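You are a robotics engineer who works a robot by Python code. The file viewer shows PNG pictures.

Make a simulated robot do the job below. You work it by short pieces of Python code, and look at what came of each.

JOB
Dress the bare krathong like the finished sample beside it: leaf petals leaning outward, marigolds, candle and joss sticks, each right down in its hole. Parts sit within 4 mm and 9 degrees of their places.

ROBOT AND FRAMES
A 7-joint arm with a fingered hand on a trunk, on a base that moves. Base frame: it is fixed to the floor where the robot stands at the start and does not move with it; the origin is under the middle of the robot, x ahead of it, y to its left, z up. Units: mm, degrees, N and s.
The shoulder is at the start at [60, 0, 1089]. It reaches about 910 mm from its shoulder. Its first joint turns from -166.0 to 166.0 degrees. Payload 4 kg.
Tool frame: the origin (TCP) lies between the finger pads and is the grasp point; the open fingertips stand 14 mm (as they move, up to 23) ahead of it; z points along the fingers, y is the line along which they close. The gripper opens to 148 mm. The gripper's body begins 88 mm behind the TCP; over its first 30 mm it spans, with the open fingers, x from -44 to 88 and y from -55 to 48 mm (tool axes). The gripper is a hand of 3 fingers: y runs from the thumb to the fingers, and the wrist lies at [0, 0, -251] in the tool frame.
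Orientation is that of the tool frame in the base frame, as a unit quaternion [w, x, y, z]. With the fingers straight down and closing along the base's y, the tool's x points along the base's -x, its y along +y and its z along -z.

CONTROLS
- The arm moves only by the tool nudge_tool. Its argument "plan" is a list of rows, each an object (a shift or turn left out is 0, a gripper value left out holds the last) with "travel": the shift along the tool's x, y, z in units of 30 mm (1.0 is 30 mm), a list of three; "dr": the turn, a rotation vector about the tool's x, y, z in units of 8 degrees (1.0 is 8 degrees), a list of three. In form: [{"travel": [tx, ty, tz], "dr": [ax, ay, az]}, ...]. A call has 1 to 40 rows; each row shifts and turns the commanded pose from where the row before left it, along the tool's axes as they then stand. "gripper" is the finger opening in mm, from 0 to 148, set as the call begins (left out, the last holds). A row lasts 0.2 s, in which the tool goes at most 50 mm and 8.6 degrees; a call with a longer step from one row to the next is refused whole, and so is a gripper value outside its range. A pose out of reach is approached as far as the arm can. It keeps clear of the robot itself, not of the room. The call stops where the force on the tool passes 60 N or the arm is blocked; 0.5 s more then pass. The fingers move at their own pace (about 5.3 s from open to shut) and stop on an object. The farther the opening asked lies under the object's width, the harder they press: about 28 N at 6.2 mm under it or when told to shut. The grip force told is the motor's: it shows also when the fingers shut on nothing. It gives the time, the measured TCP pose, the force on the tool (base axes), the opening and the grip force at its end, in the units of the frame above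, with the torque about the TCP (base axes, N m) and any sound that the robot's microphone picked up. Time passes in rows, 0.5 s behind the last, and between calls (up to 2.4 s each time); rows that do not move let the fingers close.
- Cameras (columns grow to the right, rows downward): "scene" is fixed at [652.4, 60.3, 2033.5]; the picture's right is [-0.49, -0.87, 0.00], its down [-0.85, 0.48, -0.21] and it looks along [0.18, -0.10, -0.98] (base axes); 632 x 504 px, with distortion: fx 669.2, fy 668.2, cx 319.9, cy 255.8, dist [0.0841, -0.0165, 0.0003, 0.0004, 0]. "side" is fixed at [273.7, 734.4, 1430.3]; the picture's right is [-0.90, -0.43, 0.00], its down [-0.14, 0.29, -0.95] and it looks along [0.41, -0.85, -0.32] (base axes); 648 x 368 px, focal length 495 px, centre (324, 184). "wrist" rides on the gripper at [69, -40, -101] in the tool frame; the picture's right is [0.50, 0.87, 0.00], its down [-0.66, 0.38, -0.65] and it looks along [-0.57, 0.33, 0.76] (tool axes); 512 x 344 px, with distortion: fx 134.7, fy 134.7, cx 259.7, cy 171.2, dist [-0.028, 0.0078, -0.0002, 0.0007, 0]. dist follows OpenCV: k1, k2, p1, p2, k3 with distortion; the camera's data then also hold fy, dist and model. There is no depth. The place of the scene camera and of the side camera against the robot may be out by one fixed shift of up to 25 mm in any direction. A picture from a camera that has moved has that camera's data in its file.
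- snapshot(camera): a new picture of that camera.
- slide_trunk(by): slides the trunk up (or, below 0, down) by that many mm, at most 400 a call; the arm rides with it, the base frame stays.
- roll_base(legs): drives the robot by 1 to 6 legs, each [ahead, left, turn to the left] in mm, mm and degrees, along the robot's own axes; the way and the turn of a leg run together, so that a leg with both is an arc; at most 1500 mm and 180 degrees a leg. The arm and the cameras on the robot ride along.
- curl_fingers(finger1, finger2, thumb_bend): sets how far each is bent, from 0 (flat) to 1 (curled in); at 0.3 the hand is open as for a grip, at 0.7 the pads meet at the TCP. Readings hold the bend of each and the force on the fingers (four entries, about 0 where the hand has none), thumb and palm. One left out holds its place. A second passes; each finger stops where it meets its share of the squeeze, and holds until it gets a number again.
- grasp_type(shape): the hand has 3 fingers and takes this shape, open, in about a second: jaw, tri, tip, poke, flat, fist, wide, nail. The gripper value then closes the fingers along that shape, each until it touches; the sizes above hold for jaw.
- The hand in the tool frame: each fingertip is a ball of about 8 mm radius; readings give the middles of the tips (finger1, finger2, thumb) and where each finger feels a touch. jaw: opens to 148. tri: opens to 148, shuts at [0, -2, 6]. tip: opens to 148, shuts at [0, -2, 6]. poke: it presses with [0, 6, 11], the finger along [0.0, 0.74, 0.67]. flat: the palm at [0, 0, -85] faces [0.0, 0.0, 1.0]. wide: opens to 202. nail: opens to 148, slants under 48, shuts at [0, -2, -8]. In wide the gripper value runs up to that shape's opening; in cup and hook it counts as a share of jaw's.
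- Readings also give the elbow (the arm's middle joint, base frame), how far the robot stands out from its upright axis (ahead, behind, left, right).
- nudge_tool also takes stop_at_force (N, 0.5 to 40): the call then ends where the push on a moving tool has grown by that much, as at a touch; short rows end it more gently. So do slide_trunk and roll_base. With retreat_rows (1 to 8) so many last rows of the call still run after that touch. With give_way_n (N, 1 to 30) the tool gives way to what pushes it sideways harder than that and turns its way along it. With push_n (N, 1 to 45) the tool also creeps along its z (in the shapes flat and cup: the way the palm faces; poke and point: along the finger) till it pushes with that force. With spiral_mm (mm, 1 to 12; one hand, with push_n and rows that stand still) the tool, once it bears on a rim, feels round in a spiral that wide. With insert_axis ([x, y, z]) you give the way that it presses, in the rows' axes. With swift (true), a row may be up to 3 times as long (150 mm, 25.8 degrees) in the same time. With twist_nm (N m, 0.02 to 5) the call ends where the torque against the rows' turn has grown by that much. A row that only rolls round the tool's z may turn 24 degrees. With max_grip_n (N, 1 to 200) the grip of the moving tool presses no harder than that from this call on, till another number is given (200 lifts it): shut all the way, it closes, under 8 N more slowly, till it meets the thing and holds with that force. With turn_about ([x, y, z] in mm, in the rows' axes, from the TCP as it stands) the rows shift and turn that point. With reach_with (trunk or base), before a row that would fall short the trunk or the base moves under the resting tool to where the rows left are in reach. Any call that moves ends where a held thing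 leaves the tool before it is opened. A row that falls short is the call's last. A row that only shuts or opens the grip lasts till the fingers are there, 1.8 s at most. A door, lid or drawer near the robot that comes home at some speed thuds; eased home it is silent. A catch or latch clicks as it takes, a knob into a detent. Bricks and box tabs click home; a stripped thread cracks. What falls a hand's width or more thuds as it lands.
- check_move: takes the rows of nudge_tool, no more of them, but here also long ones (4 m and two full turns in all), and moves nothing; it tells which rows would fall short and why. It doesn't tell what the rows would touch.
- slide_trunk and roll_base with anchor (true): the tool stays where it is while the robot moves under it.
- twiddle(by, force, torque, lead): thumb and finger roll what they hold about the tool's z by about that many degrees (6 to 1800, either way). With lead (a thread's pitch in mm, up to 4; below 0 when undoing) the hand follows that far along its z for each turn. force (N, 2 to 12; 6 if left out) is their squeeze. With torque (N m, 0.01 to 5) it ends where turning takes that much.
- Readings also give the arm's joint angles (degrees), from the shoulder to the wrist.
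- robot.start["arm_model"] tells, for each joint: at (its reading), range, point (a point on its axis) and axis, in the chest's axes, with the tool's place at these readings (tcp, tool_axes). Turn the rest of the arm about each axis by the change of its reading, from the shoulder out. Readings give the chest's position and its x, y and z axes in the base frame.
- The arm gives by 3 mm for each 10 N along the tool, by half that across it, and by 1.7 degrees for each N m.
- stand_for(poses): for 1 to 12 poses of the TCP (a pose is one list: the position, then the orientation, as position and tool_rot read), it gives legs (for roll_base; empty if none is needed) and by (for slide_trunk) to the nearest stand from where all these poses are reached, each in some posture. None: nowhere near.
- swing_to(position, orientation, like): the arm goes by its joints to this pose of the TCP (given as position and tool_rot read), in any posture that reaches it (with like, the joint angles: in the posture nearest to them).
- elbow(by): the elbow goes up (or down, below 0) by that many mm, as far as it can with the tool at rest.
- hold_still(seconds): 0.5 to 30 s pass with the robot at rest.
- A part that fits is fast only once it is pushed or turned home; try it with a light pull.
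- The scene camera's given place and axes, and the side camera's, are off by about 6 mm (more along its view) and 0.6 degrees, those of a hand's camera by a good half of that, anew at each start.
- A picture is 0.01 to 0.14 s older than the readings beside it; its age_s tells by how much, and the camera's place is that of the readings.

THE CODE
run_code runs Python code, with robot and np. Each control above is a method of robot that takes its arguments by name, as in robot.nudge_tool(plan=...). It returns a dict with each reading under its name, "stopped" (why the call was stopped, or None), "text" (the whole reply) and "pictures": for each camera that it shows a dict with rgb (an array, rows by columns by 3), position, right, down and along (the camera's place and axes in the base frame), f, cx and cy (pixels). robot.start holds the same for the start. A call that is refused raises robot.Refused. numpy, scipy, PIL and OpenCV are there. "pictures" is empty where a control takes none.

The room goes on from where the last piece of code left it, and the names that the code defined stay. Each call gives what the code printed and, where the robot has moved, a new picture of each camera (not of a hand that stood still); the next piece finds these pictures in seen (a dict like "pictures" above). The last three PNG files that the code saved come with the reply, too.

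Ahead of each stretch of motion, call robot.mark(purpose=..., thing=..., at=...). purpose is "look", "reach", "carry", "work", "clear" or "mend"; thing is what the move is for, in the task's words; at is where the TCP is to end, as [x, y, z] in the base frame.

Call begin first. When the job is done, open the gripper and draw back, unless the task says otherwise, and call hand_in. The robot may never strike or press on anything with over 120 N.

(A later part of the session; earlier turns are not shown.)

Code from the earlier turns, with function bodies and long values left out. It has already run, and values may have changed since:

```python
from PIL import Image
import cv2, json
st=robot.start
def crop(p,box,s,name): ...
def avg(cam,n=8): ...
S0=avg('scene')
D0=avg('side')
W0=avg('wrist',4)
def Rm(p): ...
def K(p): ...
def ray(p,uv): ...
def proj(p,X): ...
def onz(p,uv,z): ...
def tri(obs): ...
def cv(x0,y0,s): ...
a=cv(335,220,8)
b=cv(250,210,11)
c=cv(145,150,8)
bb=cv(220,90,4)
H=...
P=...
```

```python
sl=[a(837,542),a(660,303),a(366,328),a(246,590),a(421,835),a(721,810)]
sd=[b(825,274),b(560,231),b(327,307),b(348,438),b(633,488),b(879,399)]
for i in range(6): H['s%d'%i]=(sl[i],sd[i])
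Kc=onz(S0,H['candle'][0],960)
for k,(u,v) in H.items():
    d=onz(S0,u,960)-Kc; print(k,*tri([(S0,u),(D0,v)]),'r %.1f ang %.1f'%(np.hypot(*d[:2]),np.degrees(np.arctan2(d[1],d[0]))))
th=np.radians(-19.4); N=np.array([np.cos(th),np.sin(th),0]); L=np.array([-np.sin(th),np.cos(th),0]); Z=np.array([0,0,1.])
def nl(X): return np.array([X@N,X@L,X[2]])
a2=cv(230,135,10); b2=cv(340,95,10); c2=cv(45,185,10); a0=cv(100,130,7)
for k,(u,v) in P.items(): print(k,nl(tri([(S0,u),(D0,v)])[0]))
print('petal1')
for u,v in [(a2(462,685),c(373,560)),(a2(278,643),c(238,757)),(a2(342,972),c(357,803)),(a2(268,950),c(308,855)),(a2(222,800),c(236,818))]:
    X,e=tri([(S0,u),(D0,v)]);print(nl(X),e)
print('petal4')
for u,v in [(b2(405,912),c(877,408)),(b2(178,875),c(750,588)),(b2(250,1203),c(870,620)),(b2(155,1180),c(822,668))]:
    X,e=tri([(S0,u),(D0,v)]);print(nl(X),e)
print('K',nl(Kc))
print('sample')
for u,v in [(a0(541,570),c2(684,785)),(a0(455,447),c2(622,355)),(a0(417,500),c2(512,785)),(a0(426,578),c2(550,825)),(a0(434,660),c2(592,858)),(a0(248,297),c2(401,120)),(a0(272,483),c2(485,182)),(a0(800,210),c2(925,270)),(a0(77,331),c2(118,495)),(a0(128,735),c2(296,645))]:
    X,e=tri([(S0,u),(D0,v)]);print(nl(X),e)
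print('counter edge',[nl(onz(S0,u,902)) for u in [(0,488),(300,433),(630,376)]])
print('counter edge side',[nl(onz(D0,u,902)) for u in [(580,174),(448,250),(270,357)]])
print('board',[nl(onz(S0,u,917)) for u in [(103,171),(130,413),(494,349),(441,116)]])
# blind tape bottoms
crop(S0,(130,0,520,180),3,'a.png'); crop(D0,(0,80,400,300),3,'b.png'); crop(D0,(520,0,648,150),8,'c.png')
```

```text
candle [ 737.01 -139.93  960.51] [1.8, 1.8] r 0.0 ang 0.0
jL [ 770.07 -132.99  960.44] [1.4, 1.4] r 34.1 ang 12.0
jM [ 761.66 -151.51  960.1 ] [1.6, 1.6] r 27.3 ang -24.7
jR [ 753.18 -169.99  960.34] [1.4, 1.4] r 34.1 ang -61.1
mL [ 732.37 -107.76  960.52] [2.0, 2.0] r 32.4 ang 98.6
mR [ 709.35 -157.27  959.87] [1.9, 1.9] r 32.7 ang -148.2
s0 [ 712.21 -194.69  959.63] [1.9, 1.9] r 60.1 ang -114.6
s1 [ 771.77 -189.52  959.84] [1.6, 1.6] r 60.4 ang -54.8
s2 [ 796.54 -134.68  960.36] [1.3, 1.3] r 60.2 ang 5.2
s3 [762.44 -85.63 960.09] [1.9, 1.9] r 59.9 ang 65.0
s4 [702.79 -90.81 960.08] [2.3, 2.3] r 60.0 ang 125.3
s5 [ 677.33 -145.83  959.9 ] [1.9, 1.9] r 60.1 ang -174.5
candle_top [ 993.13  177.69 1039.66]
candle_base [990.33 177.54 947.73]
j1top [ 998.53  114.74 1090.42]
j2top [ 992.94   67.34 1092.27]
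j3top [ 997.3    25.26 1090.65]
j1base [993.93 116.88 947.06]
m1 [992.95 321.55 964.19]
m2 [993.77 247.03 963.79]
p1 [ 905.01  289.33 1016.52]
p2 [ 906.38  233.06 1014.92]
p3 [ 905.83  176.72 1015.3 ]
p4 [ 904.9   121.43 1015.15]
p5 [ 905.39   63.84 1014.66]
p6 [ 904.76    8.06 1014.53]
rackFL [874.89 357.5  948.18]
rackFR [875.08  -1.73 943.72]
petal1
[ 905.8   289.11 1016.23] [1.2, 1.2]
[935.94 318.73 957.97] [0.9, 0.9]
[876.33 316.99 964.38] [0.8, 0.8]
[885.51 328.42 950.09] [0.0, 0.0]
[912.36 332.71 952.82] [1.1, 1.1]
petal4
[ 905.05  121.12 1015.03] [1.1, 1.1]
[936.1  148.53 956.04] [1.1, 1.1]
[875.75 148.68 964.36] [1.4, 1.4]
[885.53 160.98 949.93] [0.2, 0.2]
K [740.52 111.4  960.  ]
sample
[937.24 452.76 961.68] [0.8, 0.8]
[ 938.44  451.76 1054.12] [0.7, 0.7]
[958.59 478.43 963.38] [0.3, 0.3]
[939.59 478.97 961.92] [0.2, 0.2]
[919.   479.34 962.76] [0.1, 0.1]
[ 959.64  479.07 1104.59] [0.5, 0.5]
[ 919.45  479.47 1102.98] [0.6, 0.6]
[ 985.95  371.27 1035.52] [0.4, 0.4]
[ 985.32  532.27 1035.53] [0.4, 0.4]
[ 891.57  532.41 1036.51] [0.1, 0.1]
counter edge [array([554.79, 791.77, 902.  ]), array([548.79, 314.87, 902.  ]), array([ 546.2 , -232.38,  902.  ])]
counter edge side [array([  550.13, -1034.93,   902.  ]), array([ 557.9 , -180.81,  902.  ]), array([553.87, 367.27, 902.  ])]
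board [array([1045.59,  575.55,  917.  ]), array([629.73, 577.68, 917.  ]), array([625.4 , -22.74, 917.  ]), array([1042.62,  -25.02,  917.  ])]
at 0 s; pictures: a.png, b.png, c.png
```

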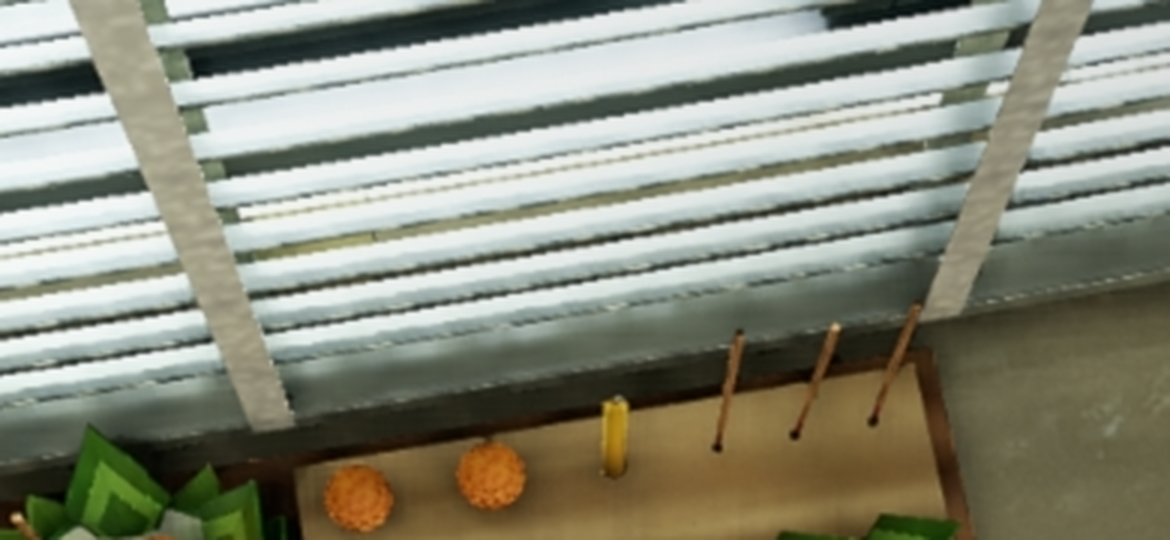

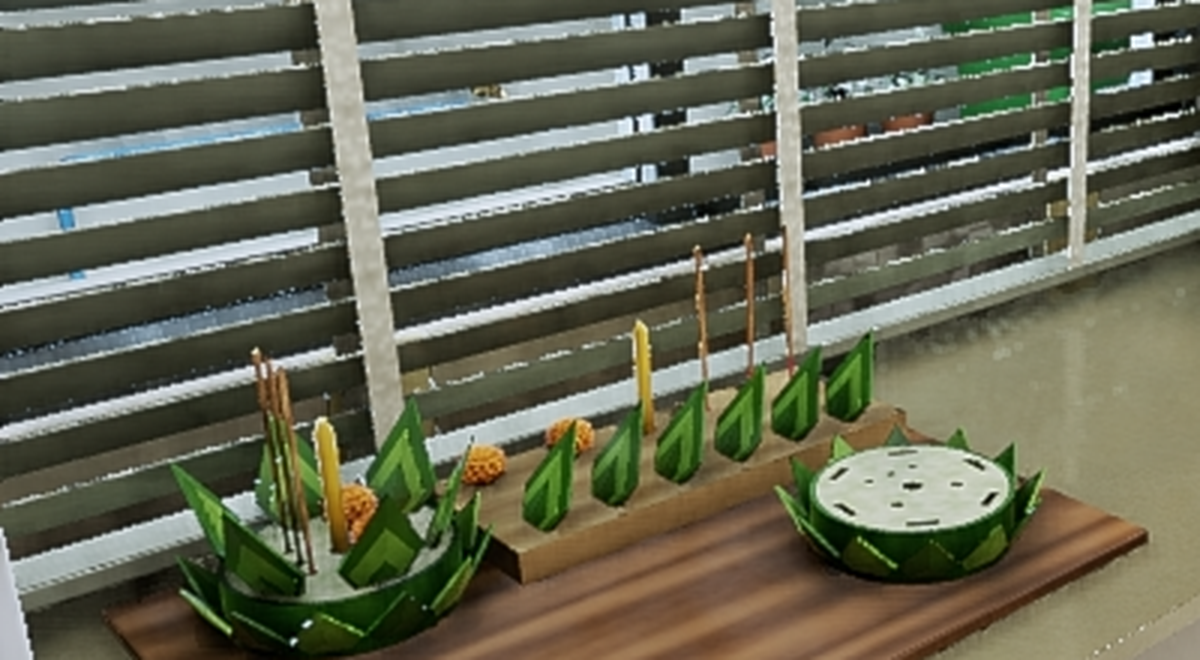

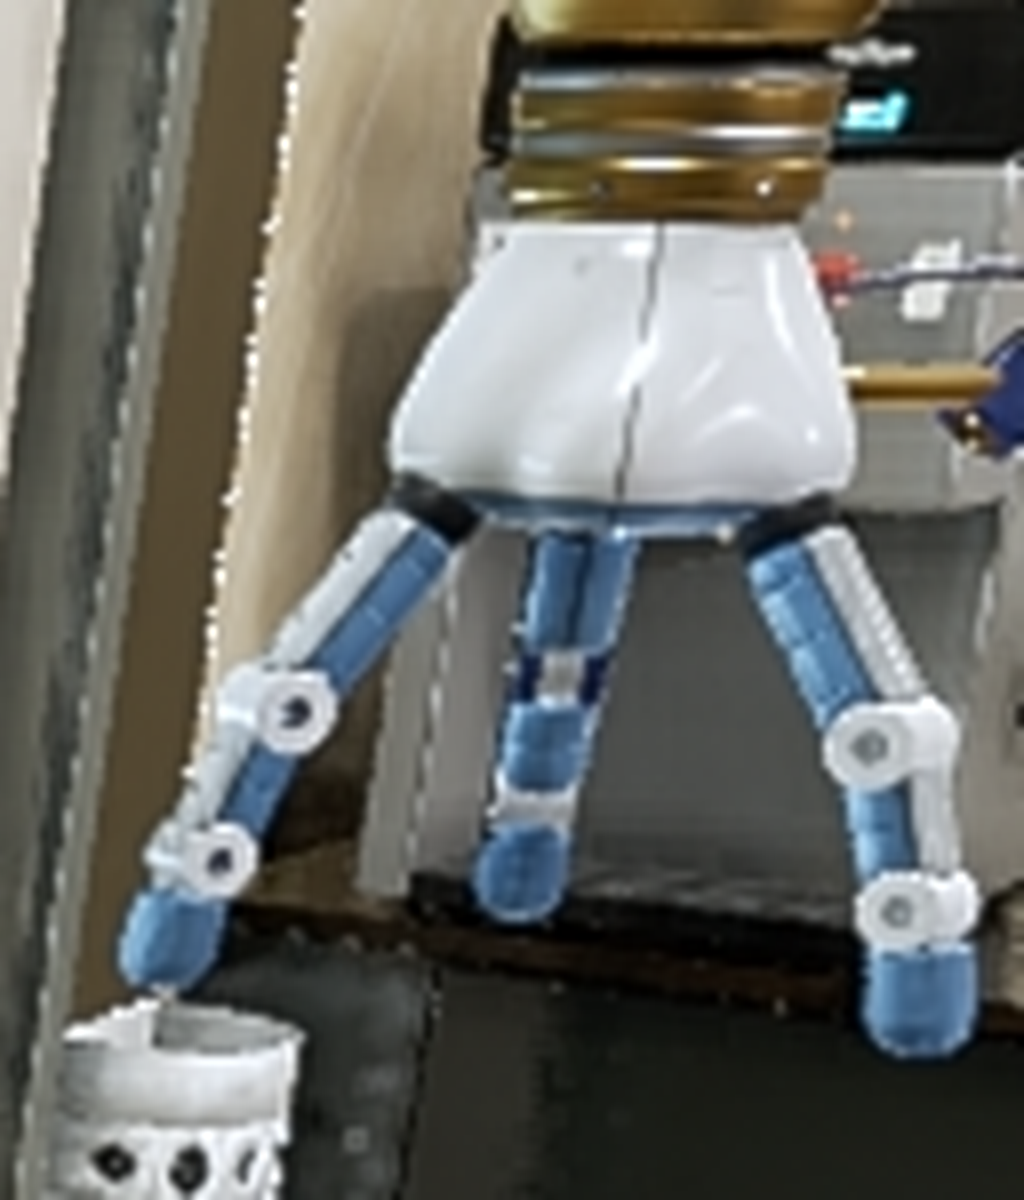

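```python
from scipy.spatial.transform import Rotation as Ro, Slerp
def q2R(q): return Ro.from_quat([q[1],q[2],q[3],q[0]]).as_matrix()
def R2q(R): x,y,z,w=Ro.from_matrix(R).as_quat(); return [float(w),float(x),float(y),float(z)]
R0=q2R(st['tool_rot']); tips=np.array(st['position'])+np.array(st['fingertips'])@R0.T
print((proj(D0,tips)-[520,0])*8)
print('K in wrist',proj(W0,Kc))
# vertical tapes: intersect azimuths
def vline(o1):
    A=[];b_=[]
    for p,uv in o1:
        o,d=ray(p,uv); n=np.array([-d[1],d[0]]);n/=np.linalg.norm(n);A.append(n);b_.append(n@o[:2])
    return nl(np.r_[np.linalg.lstsq(np.array(A),np.array(b_),rcond=None)[0],0])
print(vline([(S0,(130+272/3,428/3)),(D0,(380/3,80+380/3))]),vline([(S0,(130+940/3,318/3)),(D0,(793/3,80+330/3))]))
print('knob',nl(tri([(S0,(338,428)),(D0,(397,331))])[0]),tri([(S0,(338,428)),(D0,(397,331))])[1], nl(tri([(S0,(462,407)),(D0,(397,331))])[0]),tri([(S0,(462,407)),(D0,(397,331))])[1])
crop(W0,(0,0,512,344),3,'a.png'); crop(D0,(380,160,648,368),4,'b.png'); crop(W0,(170,160,310,270),8,'c.png')
Rv=np.array([-N,L,-Z]).T
def W(n,l,z): return n*N+l*L+z*Z
print(robot.stand_for(poses=[list(map(float,W(993,177,1020)))+R2q(Rv)]))
```

```text
[[ 950.78 1088.55]
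 [ 207.87 1024.5 ]
 [ 549.5   949.88]]
K in wrist [227.27 207.75]
[1052.33  365.43    0.  ] [1101.04  -59.81    0.  ]
knob [493.76 213.61 908.33] [65.0, 65.0] [540.9   26.66 788.19] [4.0, 4.0]
{'stopped': None, 'text': 'legs: None\nby: None', 'legs': None, 'by': None, 'pictures': {}}
at 0 s; pictures: scene, wrist, side, a.png, b.png, c.png
```

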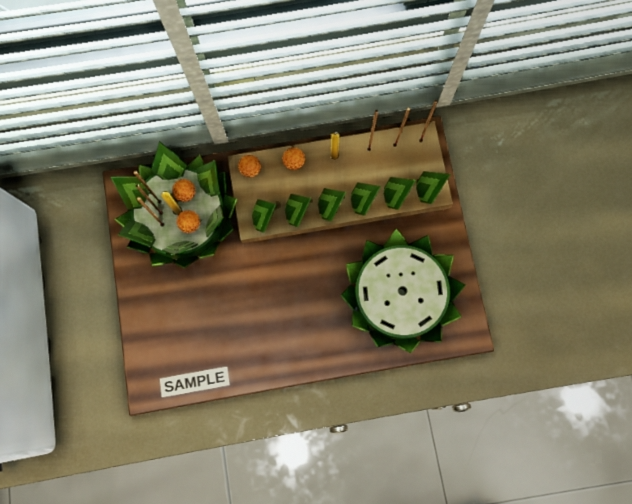

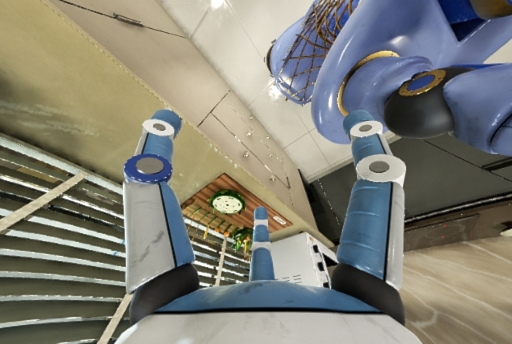

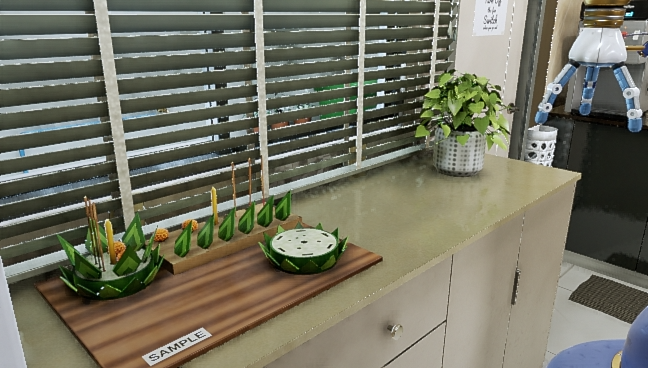

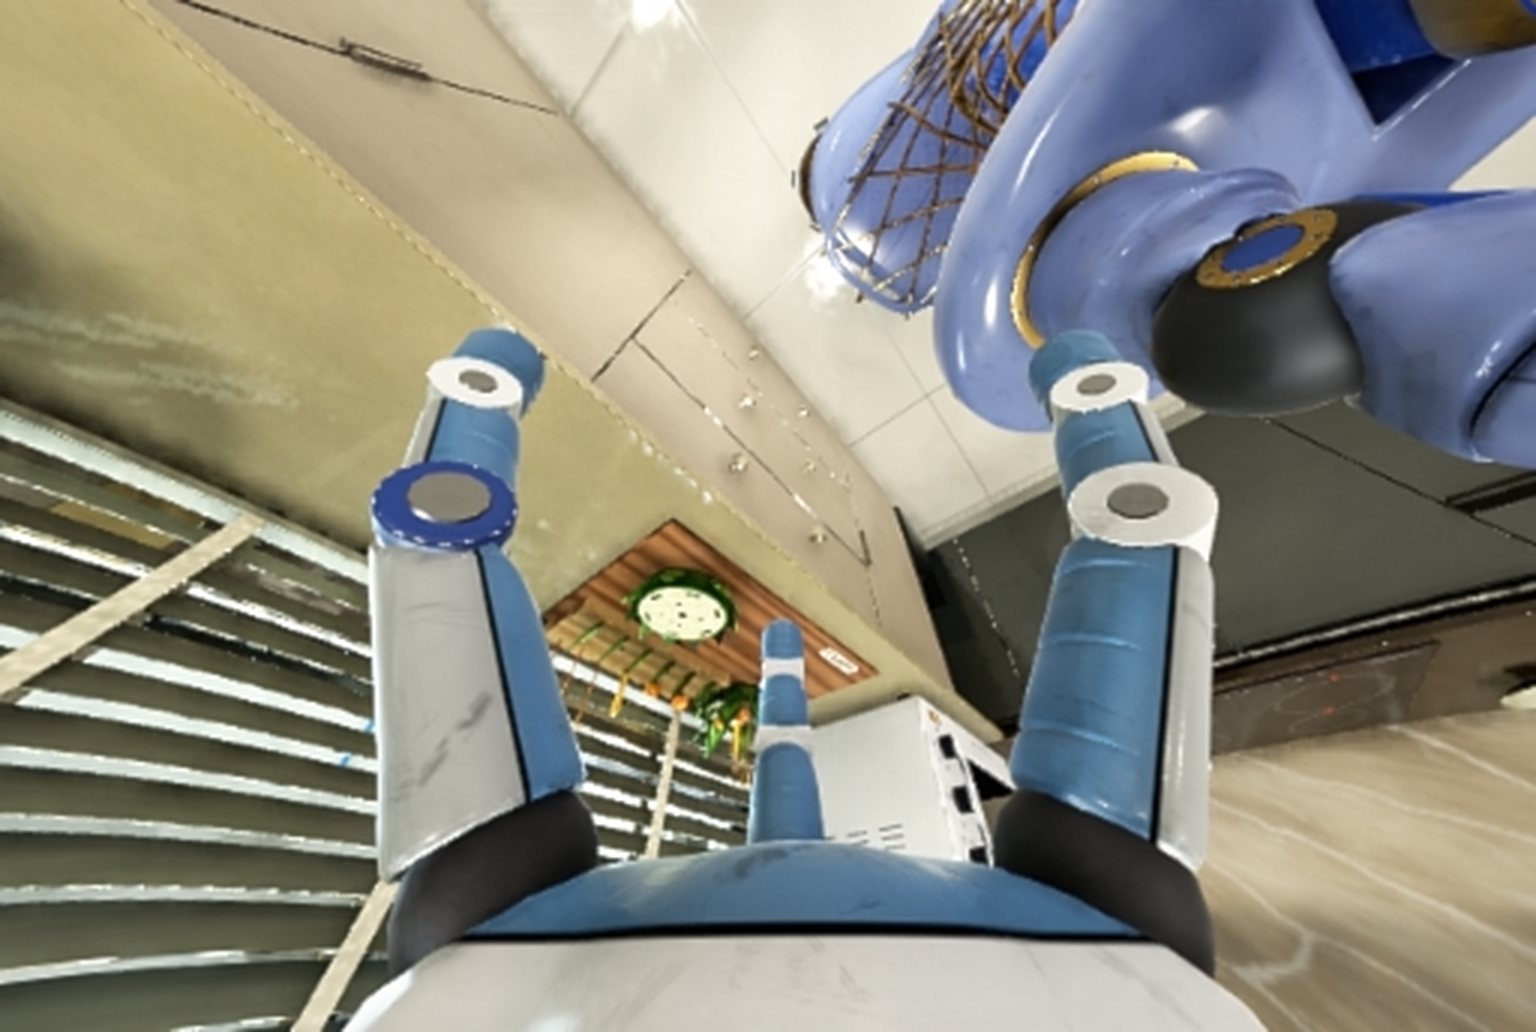

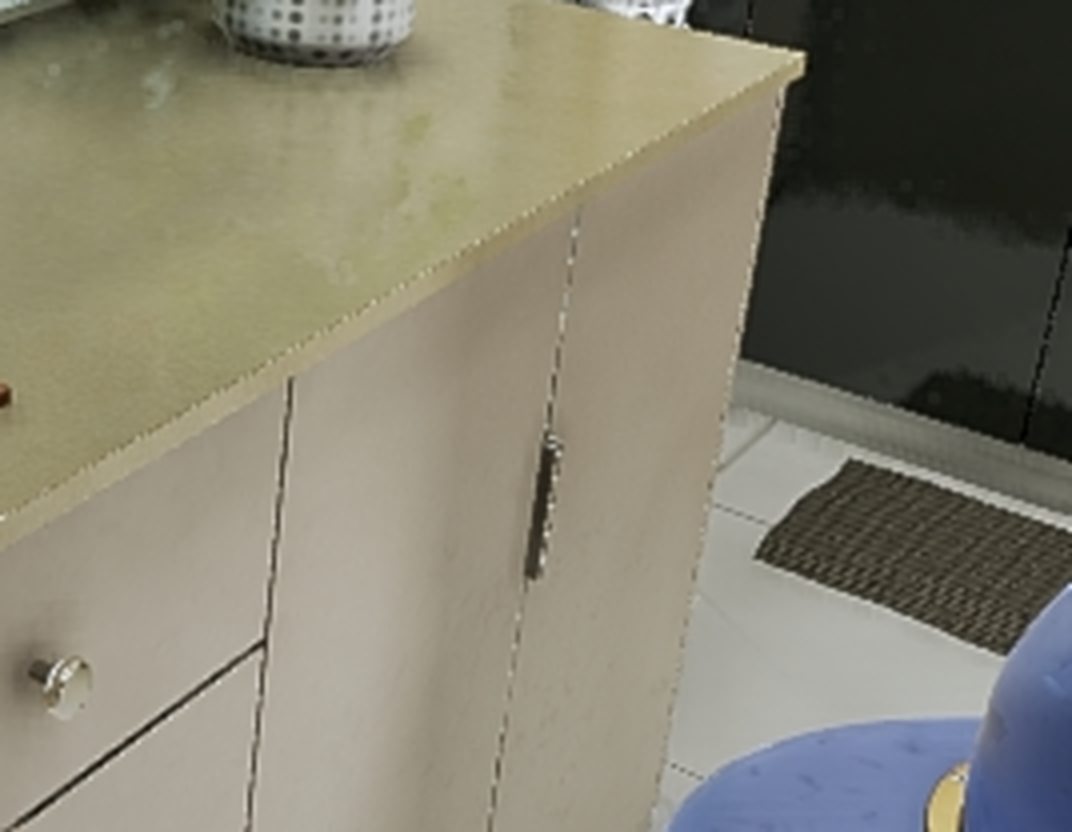

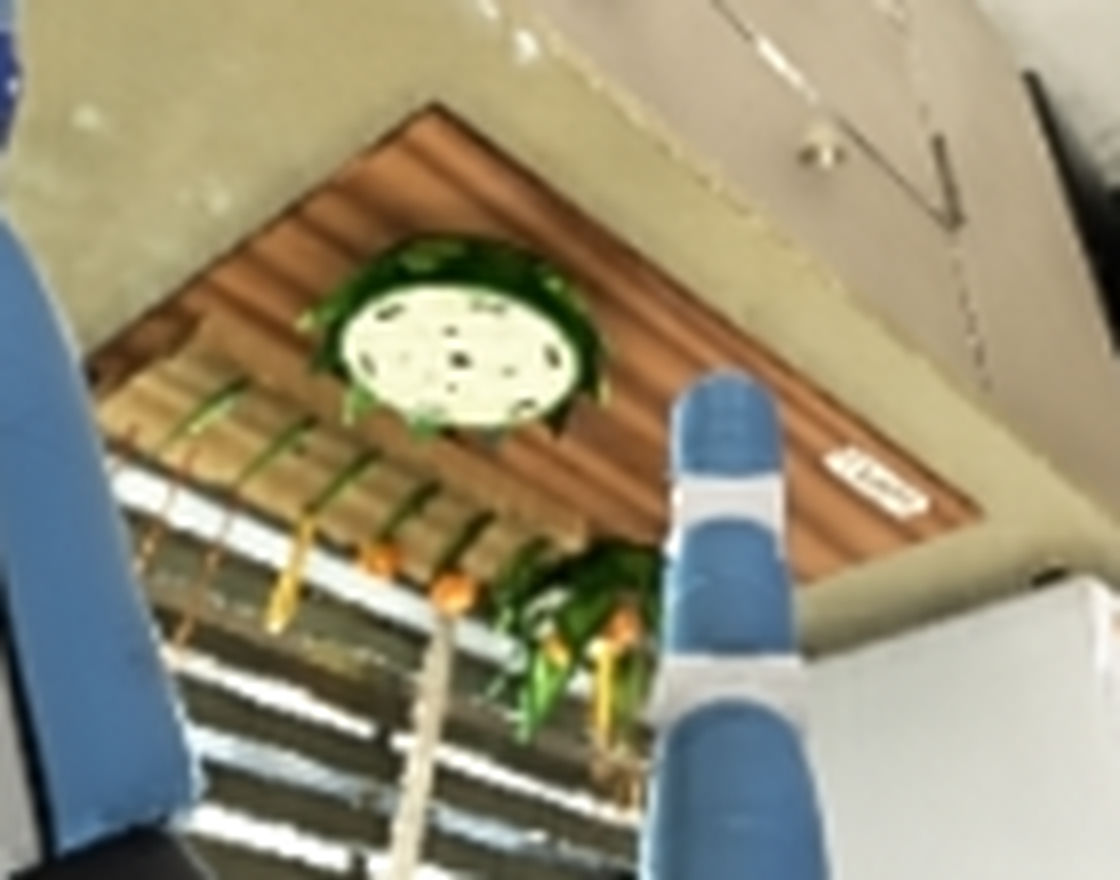

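```python
def Rax(ax,deg): ax=np.array(ax,float); return Ro.from_rotvec(ax/np.linalg.norm(ax)*np.radians(deg)).as_matrix()
def pose(p,R): return list(map(float,p))+R2q(R)
for n in (740,800,850,900,930,960,993):
    for tilt in (0,15,30):
        r=robot.stand_for(poses=[pose(W(n,150,1000),Rax(L,-tilt)@Rv)])
        print(n,tilt,r['legs'],r['by'])
# robot's shelf and base outline
for u in [(935,320),(960,400),(1020,430),(960,200),(1040,60)]:
    print('shelf',onz(W0,(u[0]/3,u[1]/3),880),onz(W0,(u[0]/3,u[1]/3),910))
for u in [(800,180),(830,260),(900,315),(870,80),(940,0)]:
    print('base',onz(W0,(u[0]/3,u[1]/3),150),onz(W0,(u[0]/3,u[1]/3),280))
for u in [(490,20),(560,110),(690,265),(880,490)]:
    print('cab foot',nl(onz(W0,(u[0]/3,u[1]/3),0)),nl(onz(W0,(u[0]/3,u[1]/3),100)))
for u in [(170,10),(400,230),(630,410),(900,640)]:
    print('edge',nl(onz(W0,(u[0]/3,u[1]/3),885)))
for u in [(738,463),(748,398),(755,352),(818,537),(810,465),(803,410)]:
    o,d=ray(W0,(u[0]/3,u[1]/3)); print('knob',nl(o+d*(545-o@N)/(d@N)))
```

```text
740 0 [[225.0, 0.0, 0.0]] 0.0
740 15 [[150.0, 0.0, 0.0]] 0.0
740 30 [[75.0, 0.0, 0.0]] 0.0
800 0 [[300.0, 75.0, 0.0]] 0.0
800 15 [[225.0, 0.0, 0.0]] 0.0
800 30 [[150.0, 0.0, 0.0]] 0.0
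850 0 [[300.0, 75.0, 0.0]] 0.0
850 15 [[225.0, -75.0, 0.0]] 0.0
850 30 [[225.0, 0.0, 0.0]] 0.0
900 0 [[300.0, 75.0, 0.0]] 0.0
900 15 [[300.0, 75.0, 0.0]] 0.0
900 30 [[225.0, 0.0, 0.0]] 0.0
930 0 None None
930 15 [[300.0, 75.0, 0.0]] 0.0
930 30 [[300.0, 75.0, 0.0]] 0.0
960 0 None None
960 15 [[300.0, 75.0, 0.0]] 0.0
960 30 [[300.0, 75.0, 0.0]] 0.0
993 0 None None
993 15 [[300.0, 75.0, 0.0], [0.0, 0.0, -15.0]] 0.0
993 30 [[300.0, 75.0, 0.0]] 0.0
shelf [176.48 -78.7  880.  ] [174.92 -92.17 910.  ]
shelf [230.03  14.95 880.  ] [225.05  -4.51 910.  ]
shelf [220.18 115.01 880.  ] [215.83  89.15 910.  ]
shelf [  86.61 -133.45  880.  ] [  90.8  -143.43  910.  ]
shelf [  -8.5  -144.83  880.  ] [   1.77 -154.08  910.  ]
base [ 144.28 -238.29  150.  ] [ 145.13 -243.84  280.  ]
base [242.34 -86.83 150.  ] [ 232.56 -108.8   280.  ]
base [253.85 155.96 150.  ] [242.82 107.67 280.  ]
base [ -64.68 -198.83  150.  ] [ -41.18 -208.66  280.  ]
base [-212.86 -149.42  150.  ] [-173.3  -164.61  280.  ]
cab foot [ 554.03 -822.14    0.  ] [ 530.73 -777.7   100.  ]
cab foot [ 565.55 -650.68    0.  ] [ 541.4  -618.95  100.  ]
cab foot [ 574.88 -228.57    0.  ] [ 550.04 -228.12  100.  ]
cab foot [591.64 841.02   0.  ] [565.56 762.19 100.  ]
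edge [ 522.77 -575.84  885.  ]
edge [ 543.26 -428.05  885.  ]
edge [ 531.07 -168.69  885.  ]
edge [536.99 513.81 885.  ]
knob [545.    25.67 769.35]
knob [545.    28.5  509.48]
knob [545.    31.3  211.89]
knob [545.   252.34 773.98]
knob [545.   250.32 522.86]
knob [545.   243.33 239.94]
at 0 s; pictures: scene, wrist, side
```

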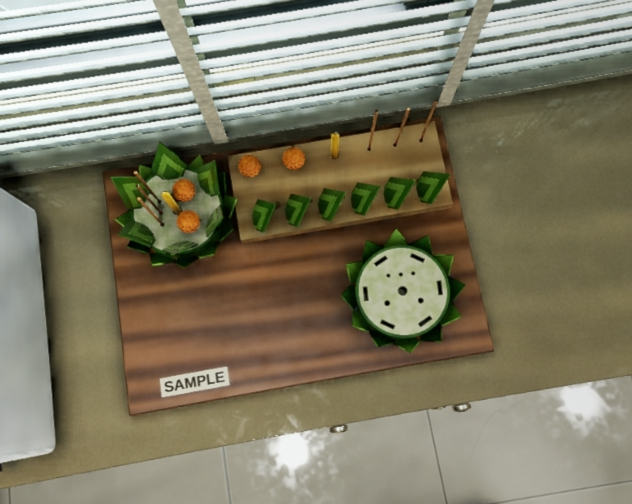

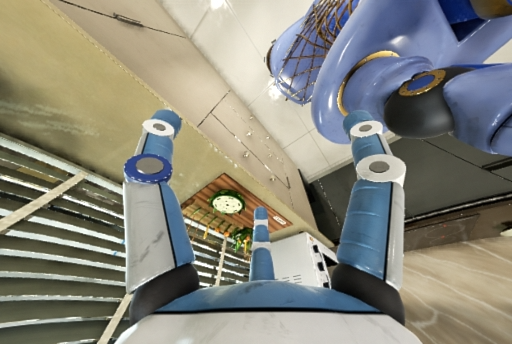

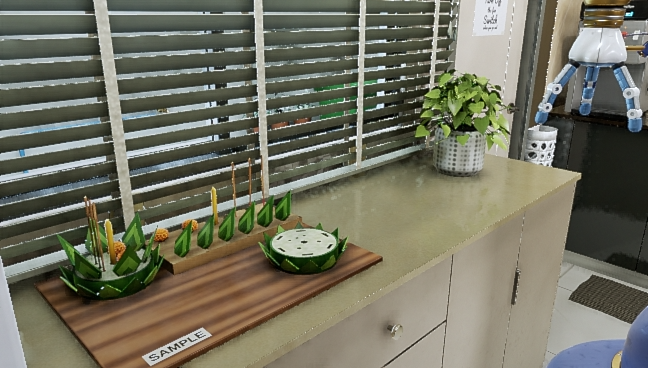

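```python
from scipy.optimize import least_squares
am=st['arm_model']
def fk(q,full=False):
    R=np.eye(3);t=np.zeros(3);pts=[]
    for i in range(7):
        p=np.array(am['point'][i]);Ri=Rax(am['axis'][i],q[i]-am['at'][i])
        pts.append(R@p+t); t=R@(p-Ri@p)+t;R=R@Ri
    out=(R@np.array(am['tcp'])+t,R@np.array(am['tool_axes']).T)
    return out+(pts,) if full else out
for e in (2,10,20,30,40,120,147):
    pts=fk([0,0,0,e,0,0,0],True)[2]; print(e,np.linalg.norm(pts[5]-pts[1]))
def U(az): return np.array([np.cos(np.radians(az)),np.sin(np.radians(az)),0])
def Rblade(az,tilt):   # y toward the inner face, z down the blade
    u=U(az);t=np.radians(tilt);z=-(np.cos(t)*Z+np.sin(t)*u);y=-(np.cos(t)*u-np.sin(t)*Z);return np.array([np.cross(y,z),y,z]).T
G=Rax([0,0,1],120)     # finger2 on the outer face
def Rpet(az,tilt=25): return Rblade(az,tilt)@G
def rows_from(p,R,poses):
    rows=[]
    for p2,R2 in poses:
        rows.append({'travel':[float(v) for v in R.T@(p2-p)/30],'dr':[float(v) for v in np.degrees(Ro.from_matrix(R.T@R2).as_rotvec())/8]});p,R=p2,R2
    return rows
Bp=W(255,140,0);BR=Rax(Z,-19.4)
virt=lambda p,R:(BR.T@(p-Bp),BR.T@R)
p0=np.array([220,-250,1249.3])
for d,l in zip((-5,-65,-125,55,115,175),(30,86,142,198,254,310)):
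    az=-109.4+d
    ps=[(W(700,20,1150),Rax(Z,60)@Rpet(-109.4,10)),(W(905,l-25,1030),Rpet(-109.4)),(W(905,l,968),Rpet(-109.4)),(W(905,l,1060),Rpet(-109.4)),(W(820,130,1090),Rpet(-109.4+d/2)),(W(740,111,1080)+U(az)*77,Rpet(az)),(W(740,111,980)+U(az)*77,Rpet(az)),(W(740,111,1040)+U(az)*105,Rpet(az))]
    r=robot.check_move(plan=rows_from(p0,R0,[virt(*x) for x in ps])); print(d,r['text'])
```

```text
2 661.109035117492
10 663.7913315278946
20 662.5982360684186
30 656.3643490822873
40 645.1371714984178
120 393.3990391717185
147 257.78644110681836
-5 every row is in reach
fingertips at the last pose, as now bent (base frame): [[549.0, -100.0, 1051.0], [469.0, -205.0, 999.0], [408.0, -88.0, 1051.0]]
-65 every row is in reach
fingertips at the last pose, as now bent (base frame): [[455.0, -121.0, 1051.0], [324.0, -104.0, 999.0], [395.0, 8.0, 1051.0]]
-125 every row is in reach
fingertips at the last pose, as now bent (base frame): [[390.0, -49.0, 1051.0], [339.0, 72.0, 999.0], [471.0, 67.0, 1051.0]]
55 every row is in reach
fingertips at the last pose, as now bent (base frame): [[578.0, -8.0, 1051.0], [629.0, -130.0, 999.0], [497.0, -124.0, 1051.0]]
115 every row is in reach
fingertips at the last pose, as now bent (base frame): [[513.0, 63.0, 1051.0], [644.0, 46.0, 999.0], [574.0, -65.0, 1051.0]]
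175 would fall short: row 5, 6 (row 5: joint 6 at its end (1 is at the shoulder); short by 72.0 mm and 32.0 degrees; another posture of the arm reaches the last pose; with reach_with the robot looks for a place from which the rows are in reach)
fingertips at the last pose, as now bent (base frame): [[419.0, 42.0, 1051.0], [499.0, 147.0, 999.0], [561.0, 30.0, 1051.0]]
at 0 s; pictures: scene, wrist, side
```

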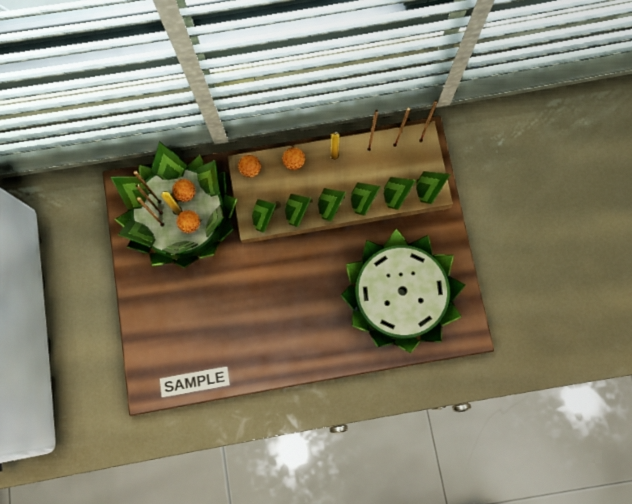

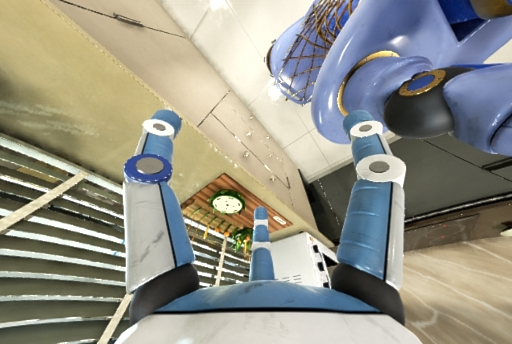

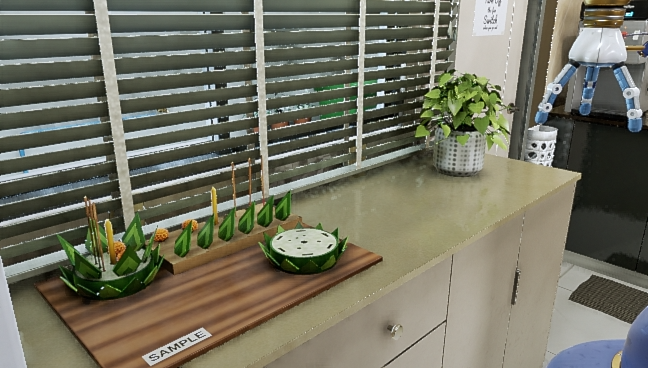

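```python
from scipy.ndimage import gaussian_filter1d
def path(p,R,ways,vmax=42.,wmax=7.8,blend=1.0,ease=True):
    """ways: list of (pos,R[,speed mm/row]); smooth poses, one per row"""
    Ps=[np.array(p,float)];Rs=[R];T=[0.]
    for w in ways:
        v=w[2] if len(w)>2 else vmax
        d=np.linalg.norm(w[0]-Ps[-1]);an=np.degrees(Ro.from_matrix(Rs[-1].T@w[1]).magnitude())
        T.append(T[-1]+max(d/v,an/wmax,1e-3));Ps.append(np.array(w[0],float));Rs.append(w[1])
    pad=blend/2 if ease else 0
    ts=np.arange(-2*blend-0.1,T[-1]+2*blend+0.1,0.02);tc=np.clip(ts,0,T[-1])
    X=np.array([np.interp(tc,T,np.array(Ps)[:,i]) for i in range(3)]).T
    Q=Slerp(T,Ro.from_matrix(Rs))(tc).as_quat()
    for i in range(1,len(Q)):
        if Q[i]@Q[i-1]<0:Q[i]*=-1
    if ease:
        from scipy.ndimage import uniform_filter1d as uf
        k=int(blend/0.02)|1;X=uf(X,k,0,mode='nearest');Q=uf(Q,k,0,mode='nearest')
    n=max(1,int(np.ceil(T[-1]+2*pad)));out=[]
    for t in np.linspace(-pad,T[-1]+pad,n+1)[1:-1]:
        i=np.argmin(abs(ts-t));out.append((X[i],Ro.from_quat(Q[i]).as_matrix()))
    return out+[(Ps[-1],Rs[-1])]
for dz in (0,60):
  for d,l in ((175,310),(175,86),(115,310),(-125,310),(-65,310),(55,310)):
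    az=-109.4+d
    ps=[(W(700,20,1150),Rax(Z,60)@Rpet(-109.4,10)),(W(905,l-25,1030),Rpet(-109.4)),(W(905,l,968),Rpet(-109.4)),(W(905,l,1030),Rpet(-109.4)),(W(820,170,1070),Rpet(-109.4+d/2)),(W(740,111,1060)+U(az)*77,Rpet(az)),(W(740,111,980)+U(az)*77,Rpet(az)),(W(740,111,1040)+U(az)*105,Rpet(az))]
    ps=[virt(x[0]-Z*dz,x[1]) for x in ps]
    r=robot.check_move(plan=rows_from(p0,R0,path(p0,R0,ps,80,14,ease=False))); print(dz,d,l,r['text'].split('\n')[0])
```

```text
0 175 310 every row is in reach
0 175 86 every row is in reach
0 115 310 every row is in reach
0 -125 310 every row is in reach
0 -65 310 every row is in reach
0 55 310 every row is in reach
60 175 310 every row is in reach
60 175 86 every row is in reach
60 115 310 every row is in reach
60 -125 310 every row is in reach
60 -65 310 every row is in reach
60 55 310 every row is in reach
at 0 s; pictures: scene, wrist, side
```

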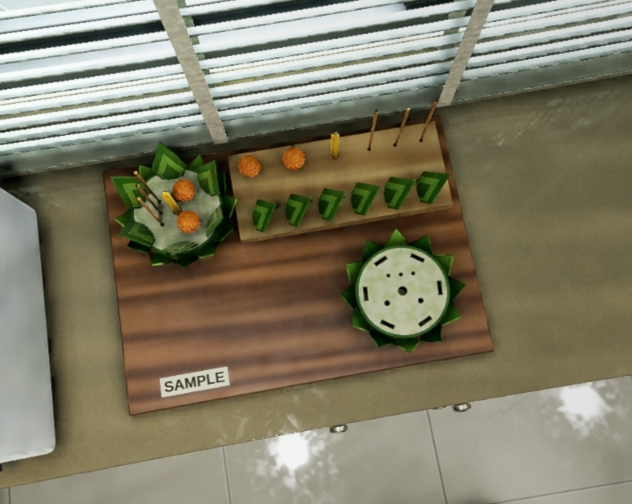

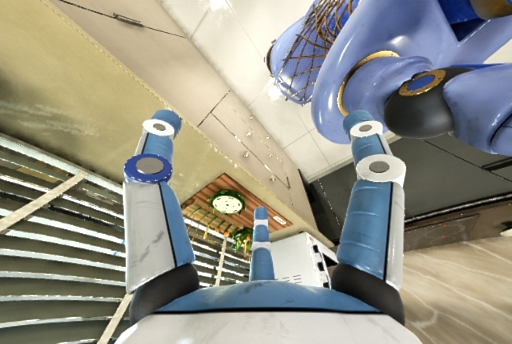

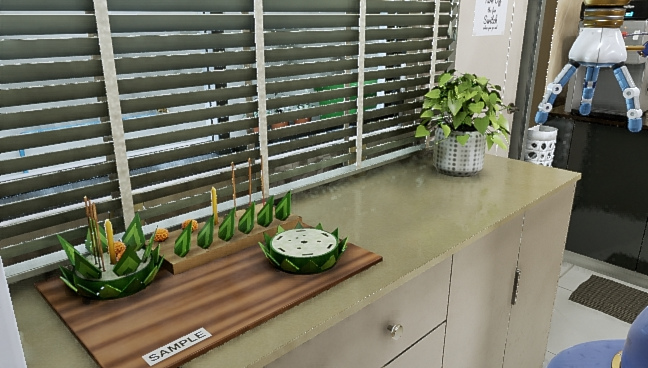

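```python
t_=np.radians(-19.4);V=np.array([[np.sin(t_),-(1-np.cos(t_))],[1-np.cos(t_),np.sin(t_)]])/t_
leg=np.linalg.solve(V,Bp[:2]);print(leg)
def mark(purpose,thing,at): robot.mark(purpose=purpose,thing=thing,at=[round(float(v),1) for v in at])
mark('reach','leaf petal',Bp+BR@p0)
r=robot.roll_base(legs=[[float(leg[0]),float(leg[1]),-19.4]]);print(r['text'])
last=r
print(nl(np.r_[r['robot x, y, heading'][:2],0]))
s=robot.snapshot(camera='wrist');print(s.keys(),s['text'])
```

```text
[276.26  95.49]
t: 2.6
position: [399.0, -264.6, 1249.2]
tool_rot: [0.0, 0.174, 0.985, 0.001]
contact_force: [0.5, 0.4, 0.2]
torque: [0.02, 0.0, -0.04]
grip_width: 148.0
finger_force: 0.0
shape: jaw
bend: [0.3, 0.3, 0.3]
finger forces: [0.1, 0.0, 0.1, 0.1, 0.1, 0.0]
fingertips: [[70.6, 40.4, 6.2], [-70.4, 41.2, 6.2], [-0.6, -82.5, 5.6]]
joint angles: [13.1, -12.4, -35.0, 93.2, -7.2, 97.0, -138.3]
elbow: [284.6, 28.7, 1425.5]
trunk travel left (down, up): [-524.0, 66.0]
robot x, y, heading: [281.4, 41.4, -20.3]
stands out: [303.0, 338.0, 326.0, 341.0]
chest position: [279.1, 46.5, 1089.2]
chest axes: [[0.9395, -0.3424, -0.0002], [0.3424, 0.9395, -0.0001], [0.0002, 0.0, 1.0]]
[251.67 132.52   0.  ]
dict_keys(['stopped', 'text', 'taken', 'pictures']) taken
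at 3 s; pictures: scene, wrist, side
```

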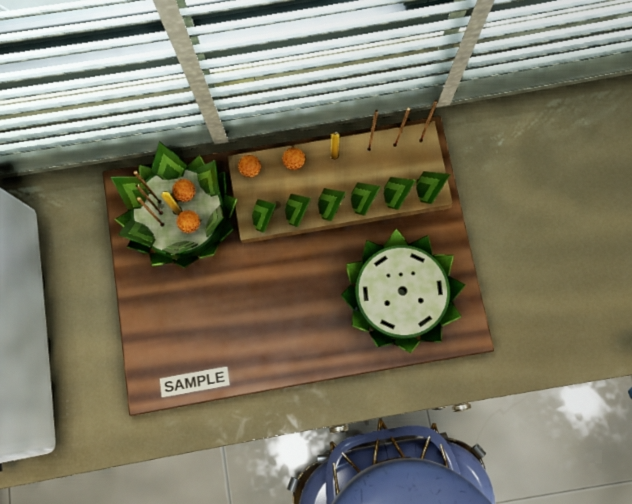

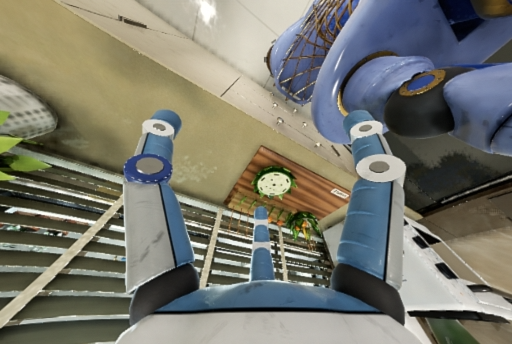

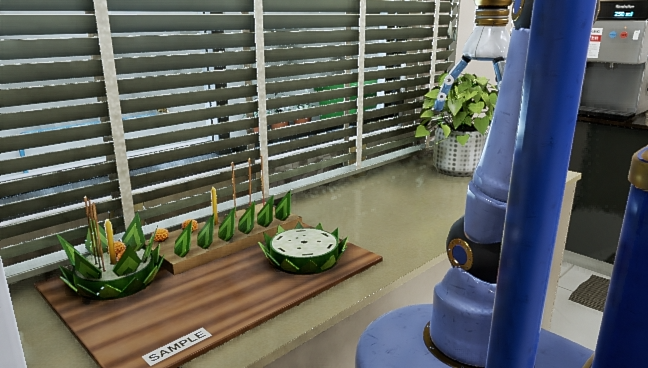

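```python
LOG=[]
def meas(r): return np.array(r['position']),q2R(r['tool_rot'])
def fkm(r):
    p,R=fk(r['joint angles']);C=np.array(r['chest axes']).T;return np.array(r['chest position'])+C@p,C@R
def look(name,n=4):
    o={'name':name,'r':last,'cmd':(cmd[0].copy(),cmd[1].copy())}
    for c_ in ('scene','side','wrist'): o[c_]=avg(c_,n)
    LOG.append(o);return o
def brief(r):
    p,R=meas(r)
    print('t',r['t'],'stop',r['stopped'],'nl',nl(p),'meas-cmd',nl(p-cmd[0]),'rot',np.degrees(Ro.from_matrix(R@cmd[1].T).as_rotvec()),'F',nl(np.array(r['contact_force'])),'T',nl(np.array(r['torque'])),'w',r['grip_width'],'ff',r['finger_force'],r['finger forces'])
    print('  tips',r['fingertips'],'q',r['joint angles'],'elbow',nl(np.array(r['elbow'])),'chest z',r['chest position'][2])
    known=set(st.keys())
    for ln in r['text'].split('\n'):
        if ln.split(':')[0] not in known: print('  >>',ln)
def go(ways,hold=0,check=True,vmax=42.,wmax=7.8,blend=1.0,quiet=False,**kw):
    global cmd,last
    ps=path(cmd[0],cmd[1],ways,vmax,wmax,blend) if ways else []
    end=ps[-1] if ps else cmd
    rows=rows_from(cmd[0],cmd[1],ps+[end]*hold)
    if check and ps:
        c_=robot.check_move(plan=rows[:40])['text']
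        if not c_.startswith('every row'): raise RuntimeError(c_)
    for i in range(0,len(rows),40):
        r=robot.nudge_tool(plan=rows[i:i+40],**kw)
        if r['stopped']:break
    last=r;cmd=(end[0].copy(),end[1].copy())
    if not quiet or r['stopped']: brief(r)
    return r
Cb=np.array(last['chest axes']).T
print(meas(last)[0],fkm(last)[0])
cmd=((meas(last)[0]+fkm(last)[0])/2,Rax(Z,-20.03)@np.diag([-1.,1,-1]))
LOG.append({'name':'start','r':st,'cmd':(p0,np.diag([-1.,1,-1])),'scene':S0,'side':D0,'wrist':W0})
o=look('base')
print('base front',[nl(onz(S0,(392,426),z)) for z in (150,250,350)])
bl=lambda az,t=25: np.cos(np.radians(t))*Z+np.sin(np.radians(t))*U(az)
pre=W(905,30,968)+bl(-109.4)*85
Rp=Rpet(-109.4)
mid=Slerp([0,1],Ro.from_matrix([cmd[1],Rp]))(0.7).as_matrix()
mark('reach','leaf petal',pre)
go([(W(750,-25,1110),mid)],gripper=32);o=look('mid1')
```

```text
[ 399.  -264.6 1249.2] [ 400.2  -263.97 1248.93]
base front [array([492.14,  93.45, 150.  ]), array([497.62, 103.02, 250.  ]), array([503.09, 112.58, 350.  ])]
t 5.5 stop None nl [ 753.19  -25.36 1111.5 ] meas-cmd [ 3.19 -0.36  1.5 ] rot [ 0.02  0.02 -0.05] F [-0.38 -0.13  0.2 ] T [ 0.02  0.04 -0.01] w 32.4 ff 0.0 [0.0, 0.0, 0.0, 0.1, 0.1, 0.1]
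  tips [[20.3, 10.3, 6.8], [-21.1, 10.4, 6.0], [0.4, -23.0, 6.6]] q [9.6, 32.6, -28.0, 68.4, 26.0, 98.1, -42.7] elbow [ 510.74   81.16 1356.9 ] chest z 1089.2
  >> joints allow a turn about the tool's z of: [230.0, -140.0]
at 6 s; pictures: scene, wrist, side
```

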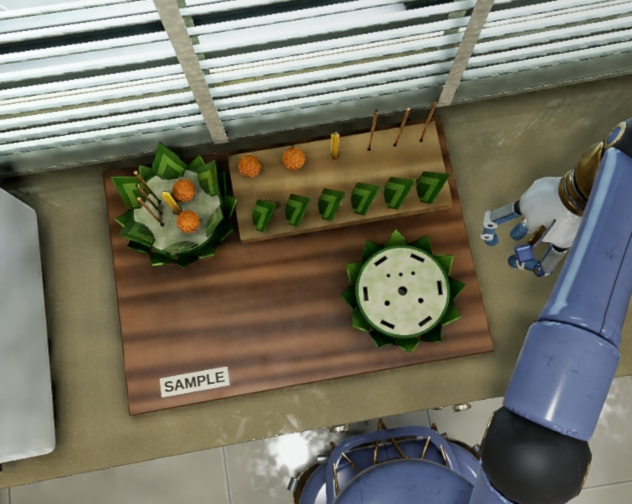

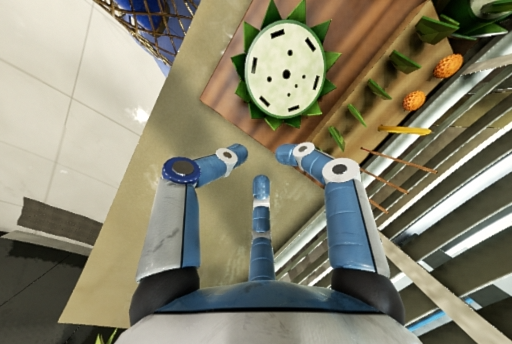

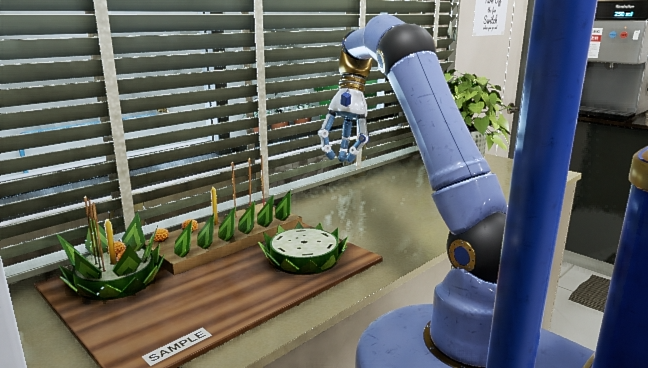

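```python
crop(o['side'],(300,60,390,175),9,'a.png');crop(o['wrist'],(130,0,470,290),4,'b.png');crop(o['scene'],(465,160,605,290),8,'c.png')
print(nl(fkm(last)[0]),nl(o['wrist']['position']-meas(last)[1]@np.array([69,-40,-101])))
print((proj(o['wrist'],Kc-17*Z)-[130,0])*4)
```

```text
[ 751.58  -24.69 1110.99] [ 753.14  -23.44 1111.25]
[627.59 292.62]
at 6 s; pictures: a.png, b.png, c.png
```

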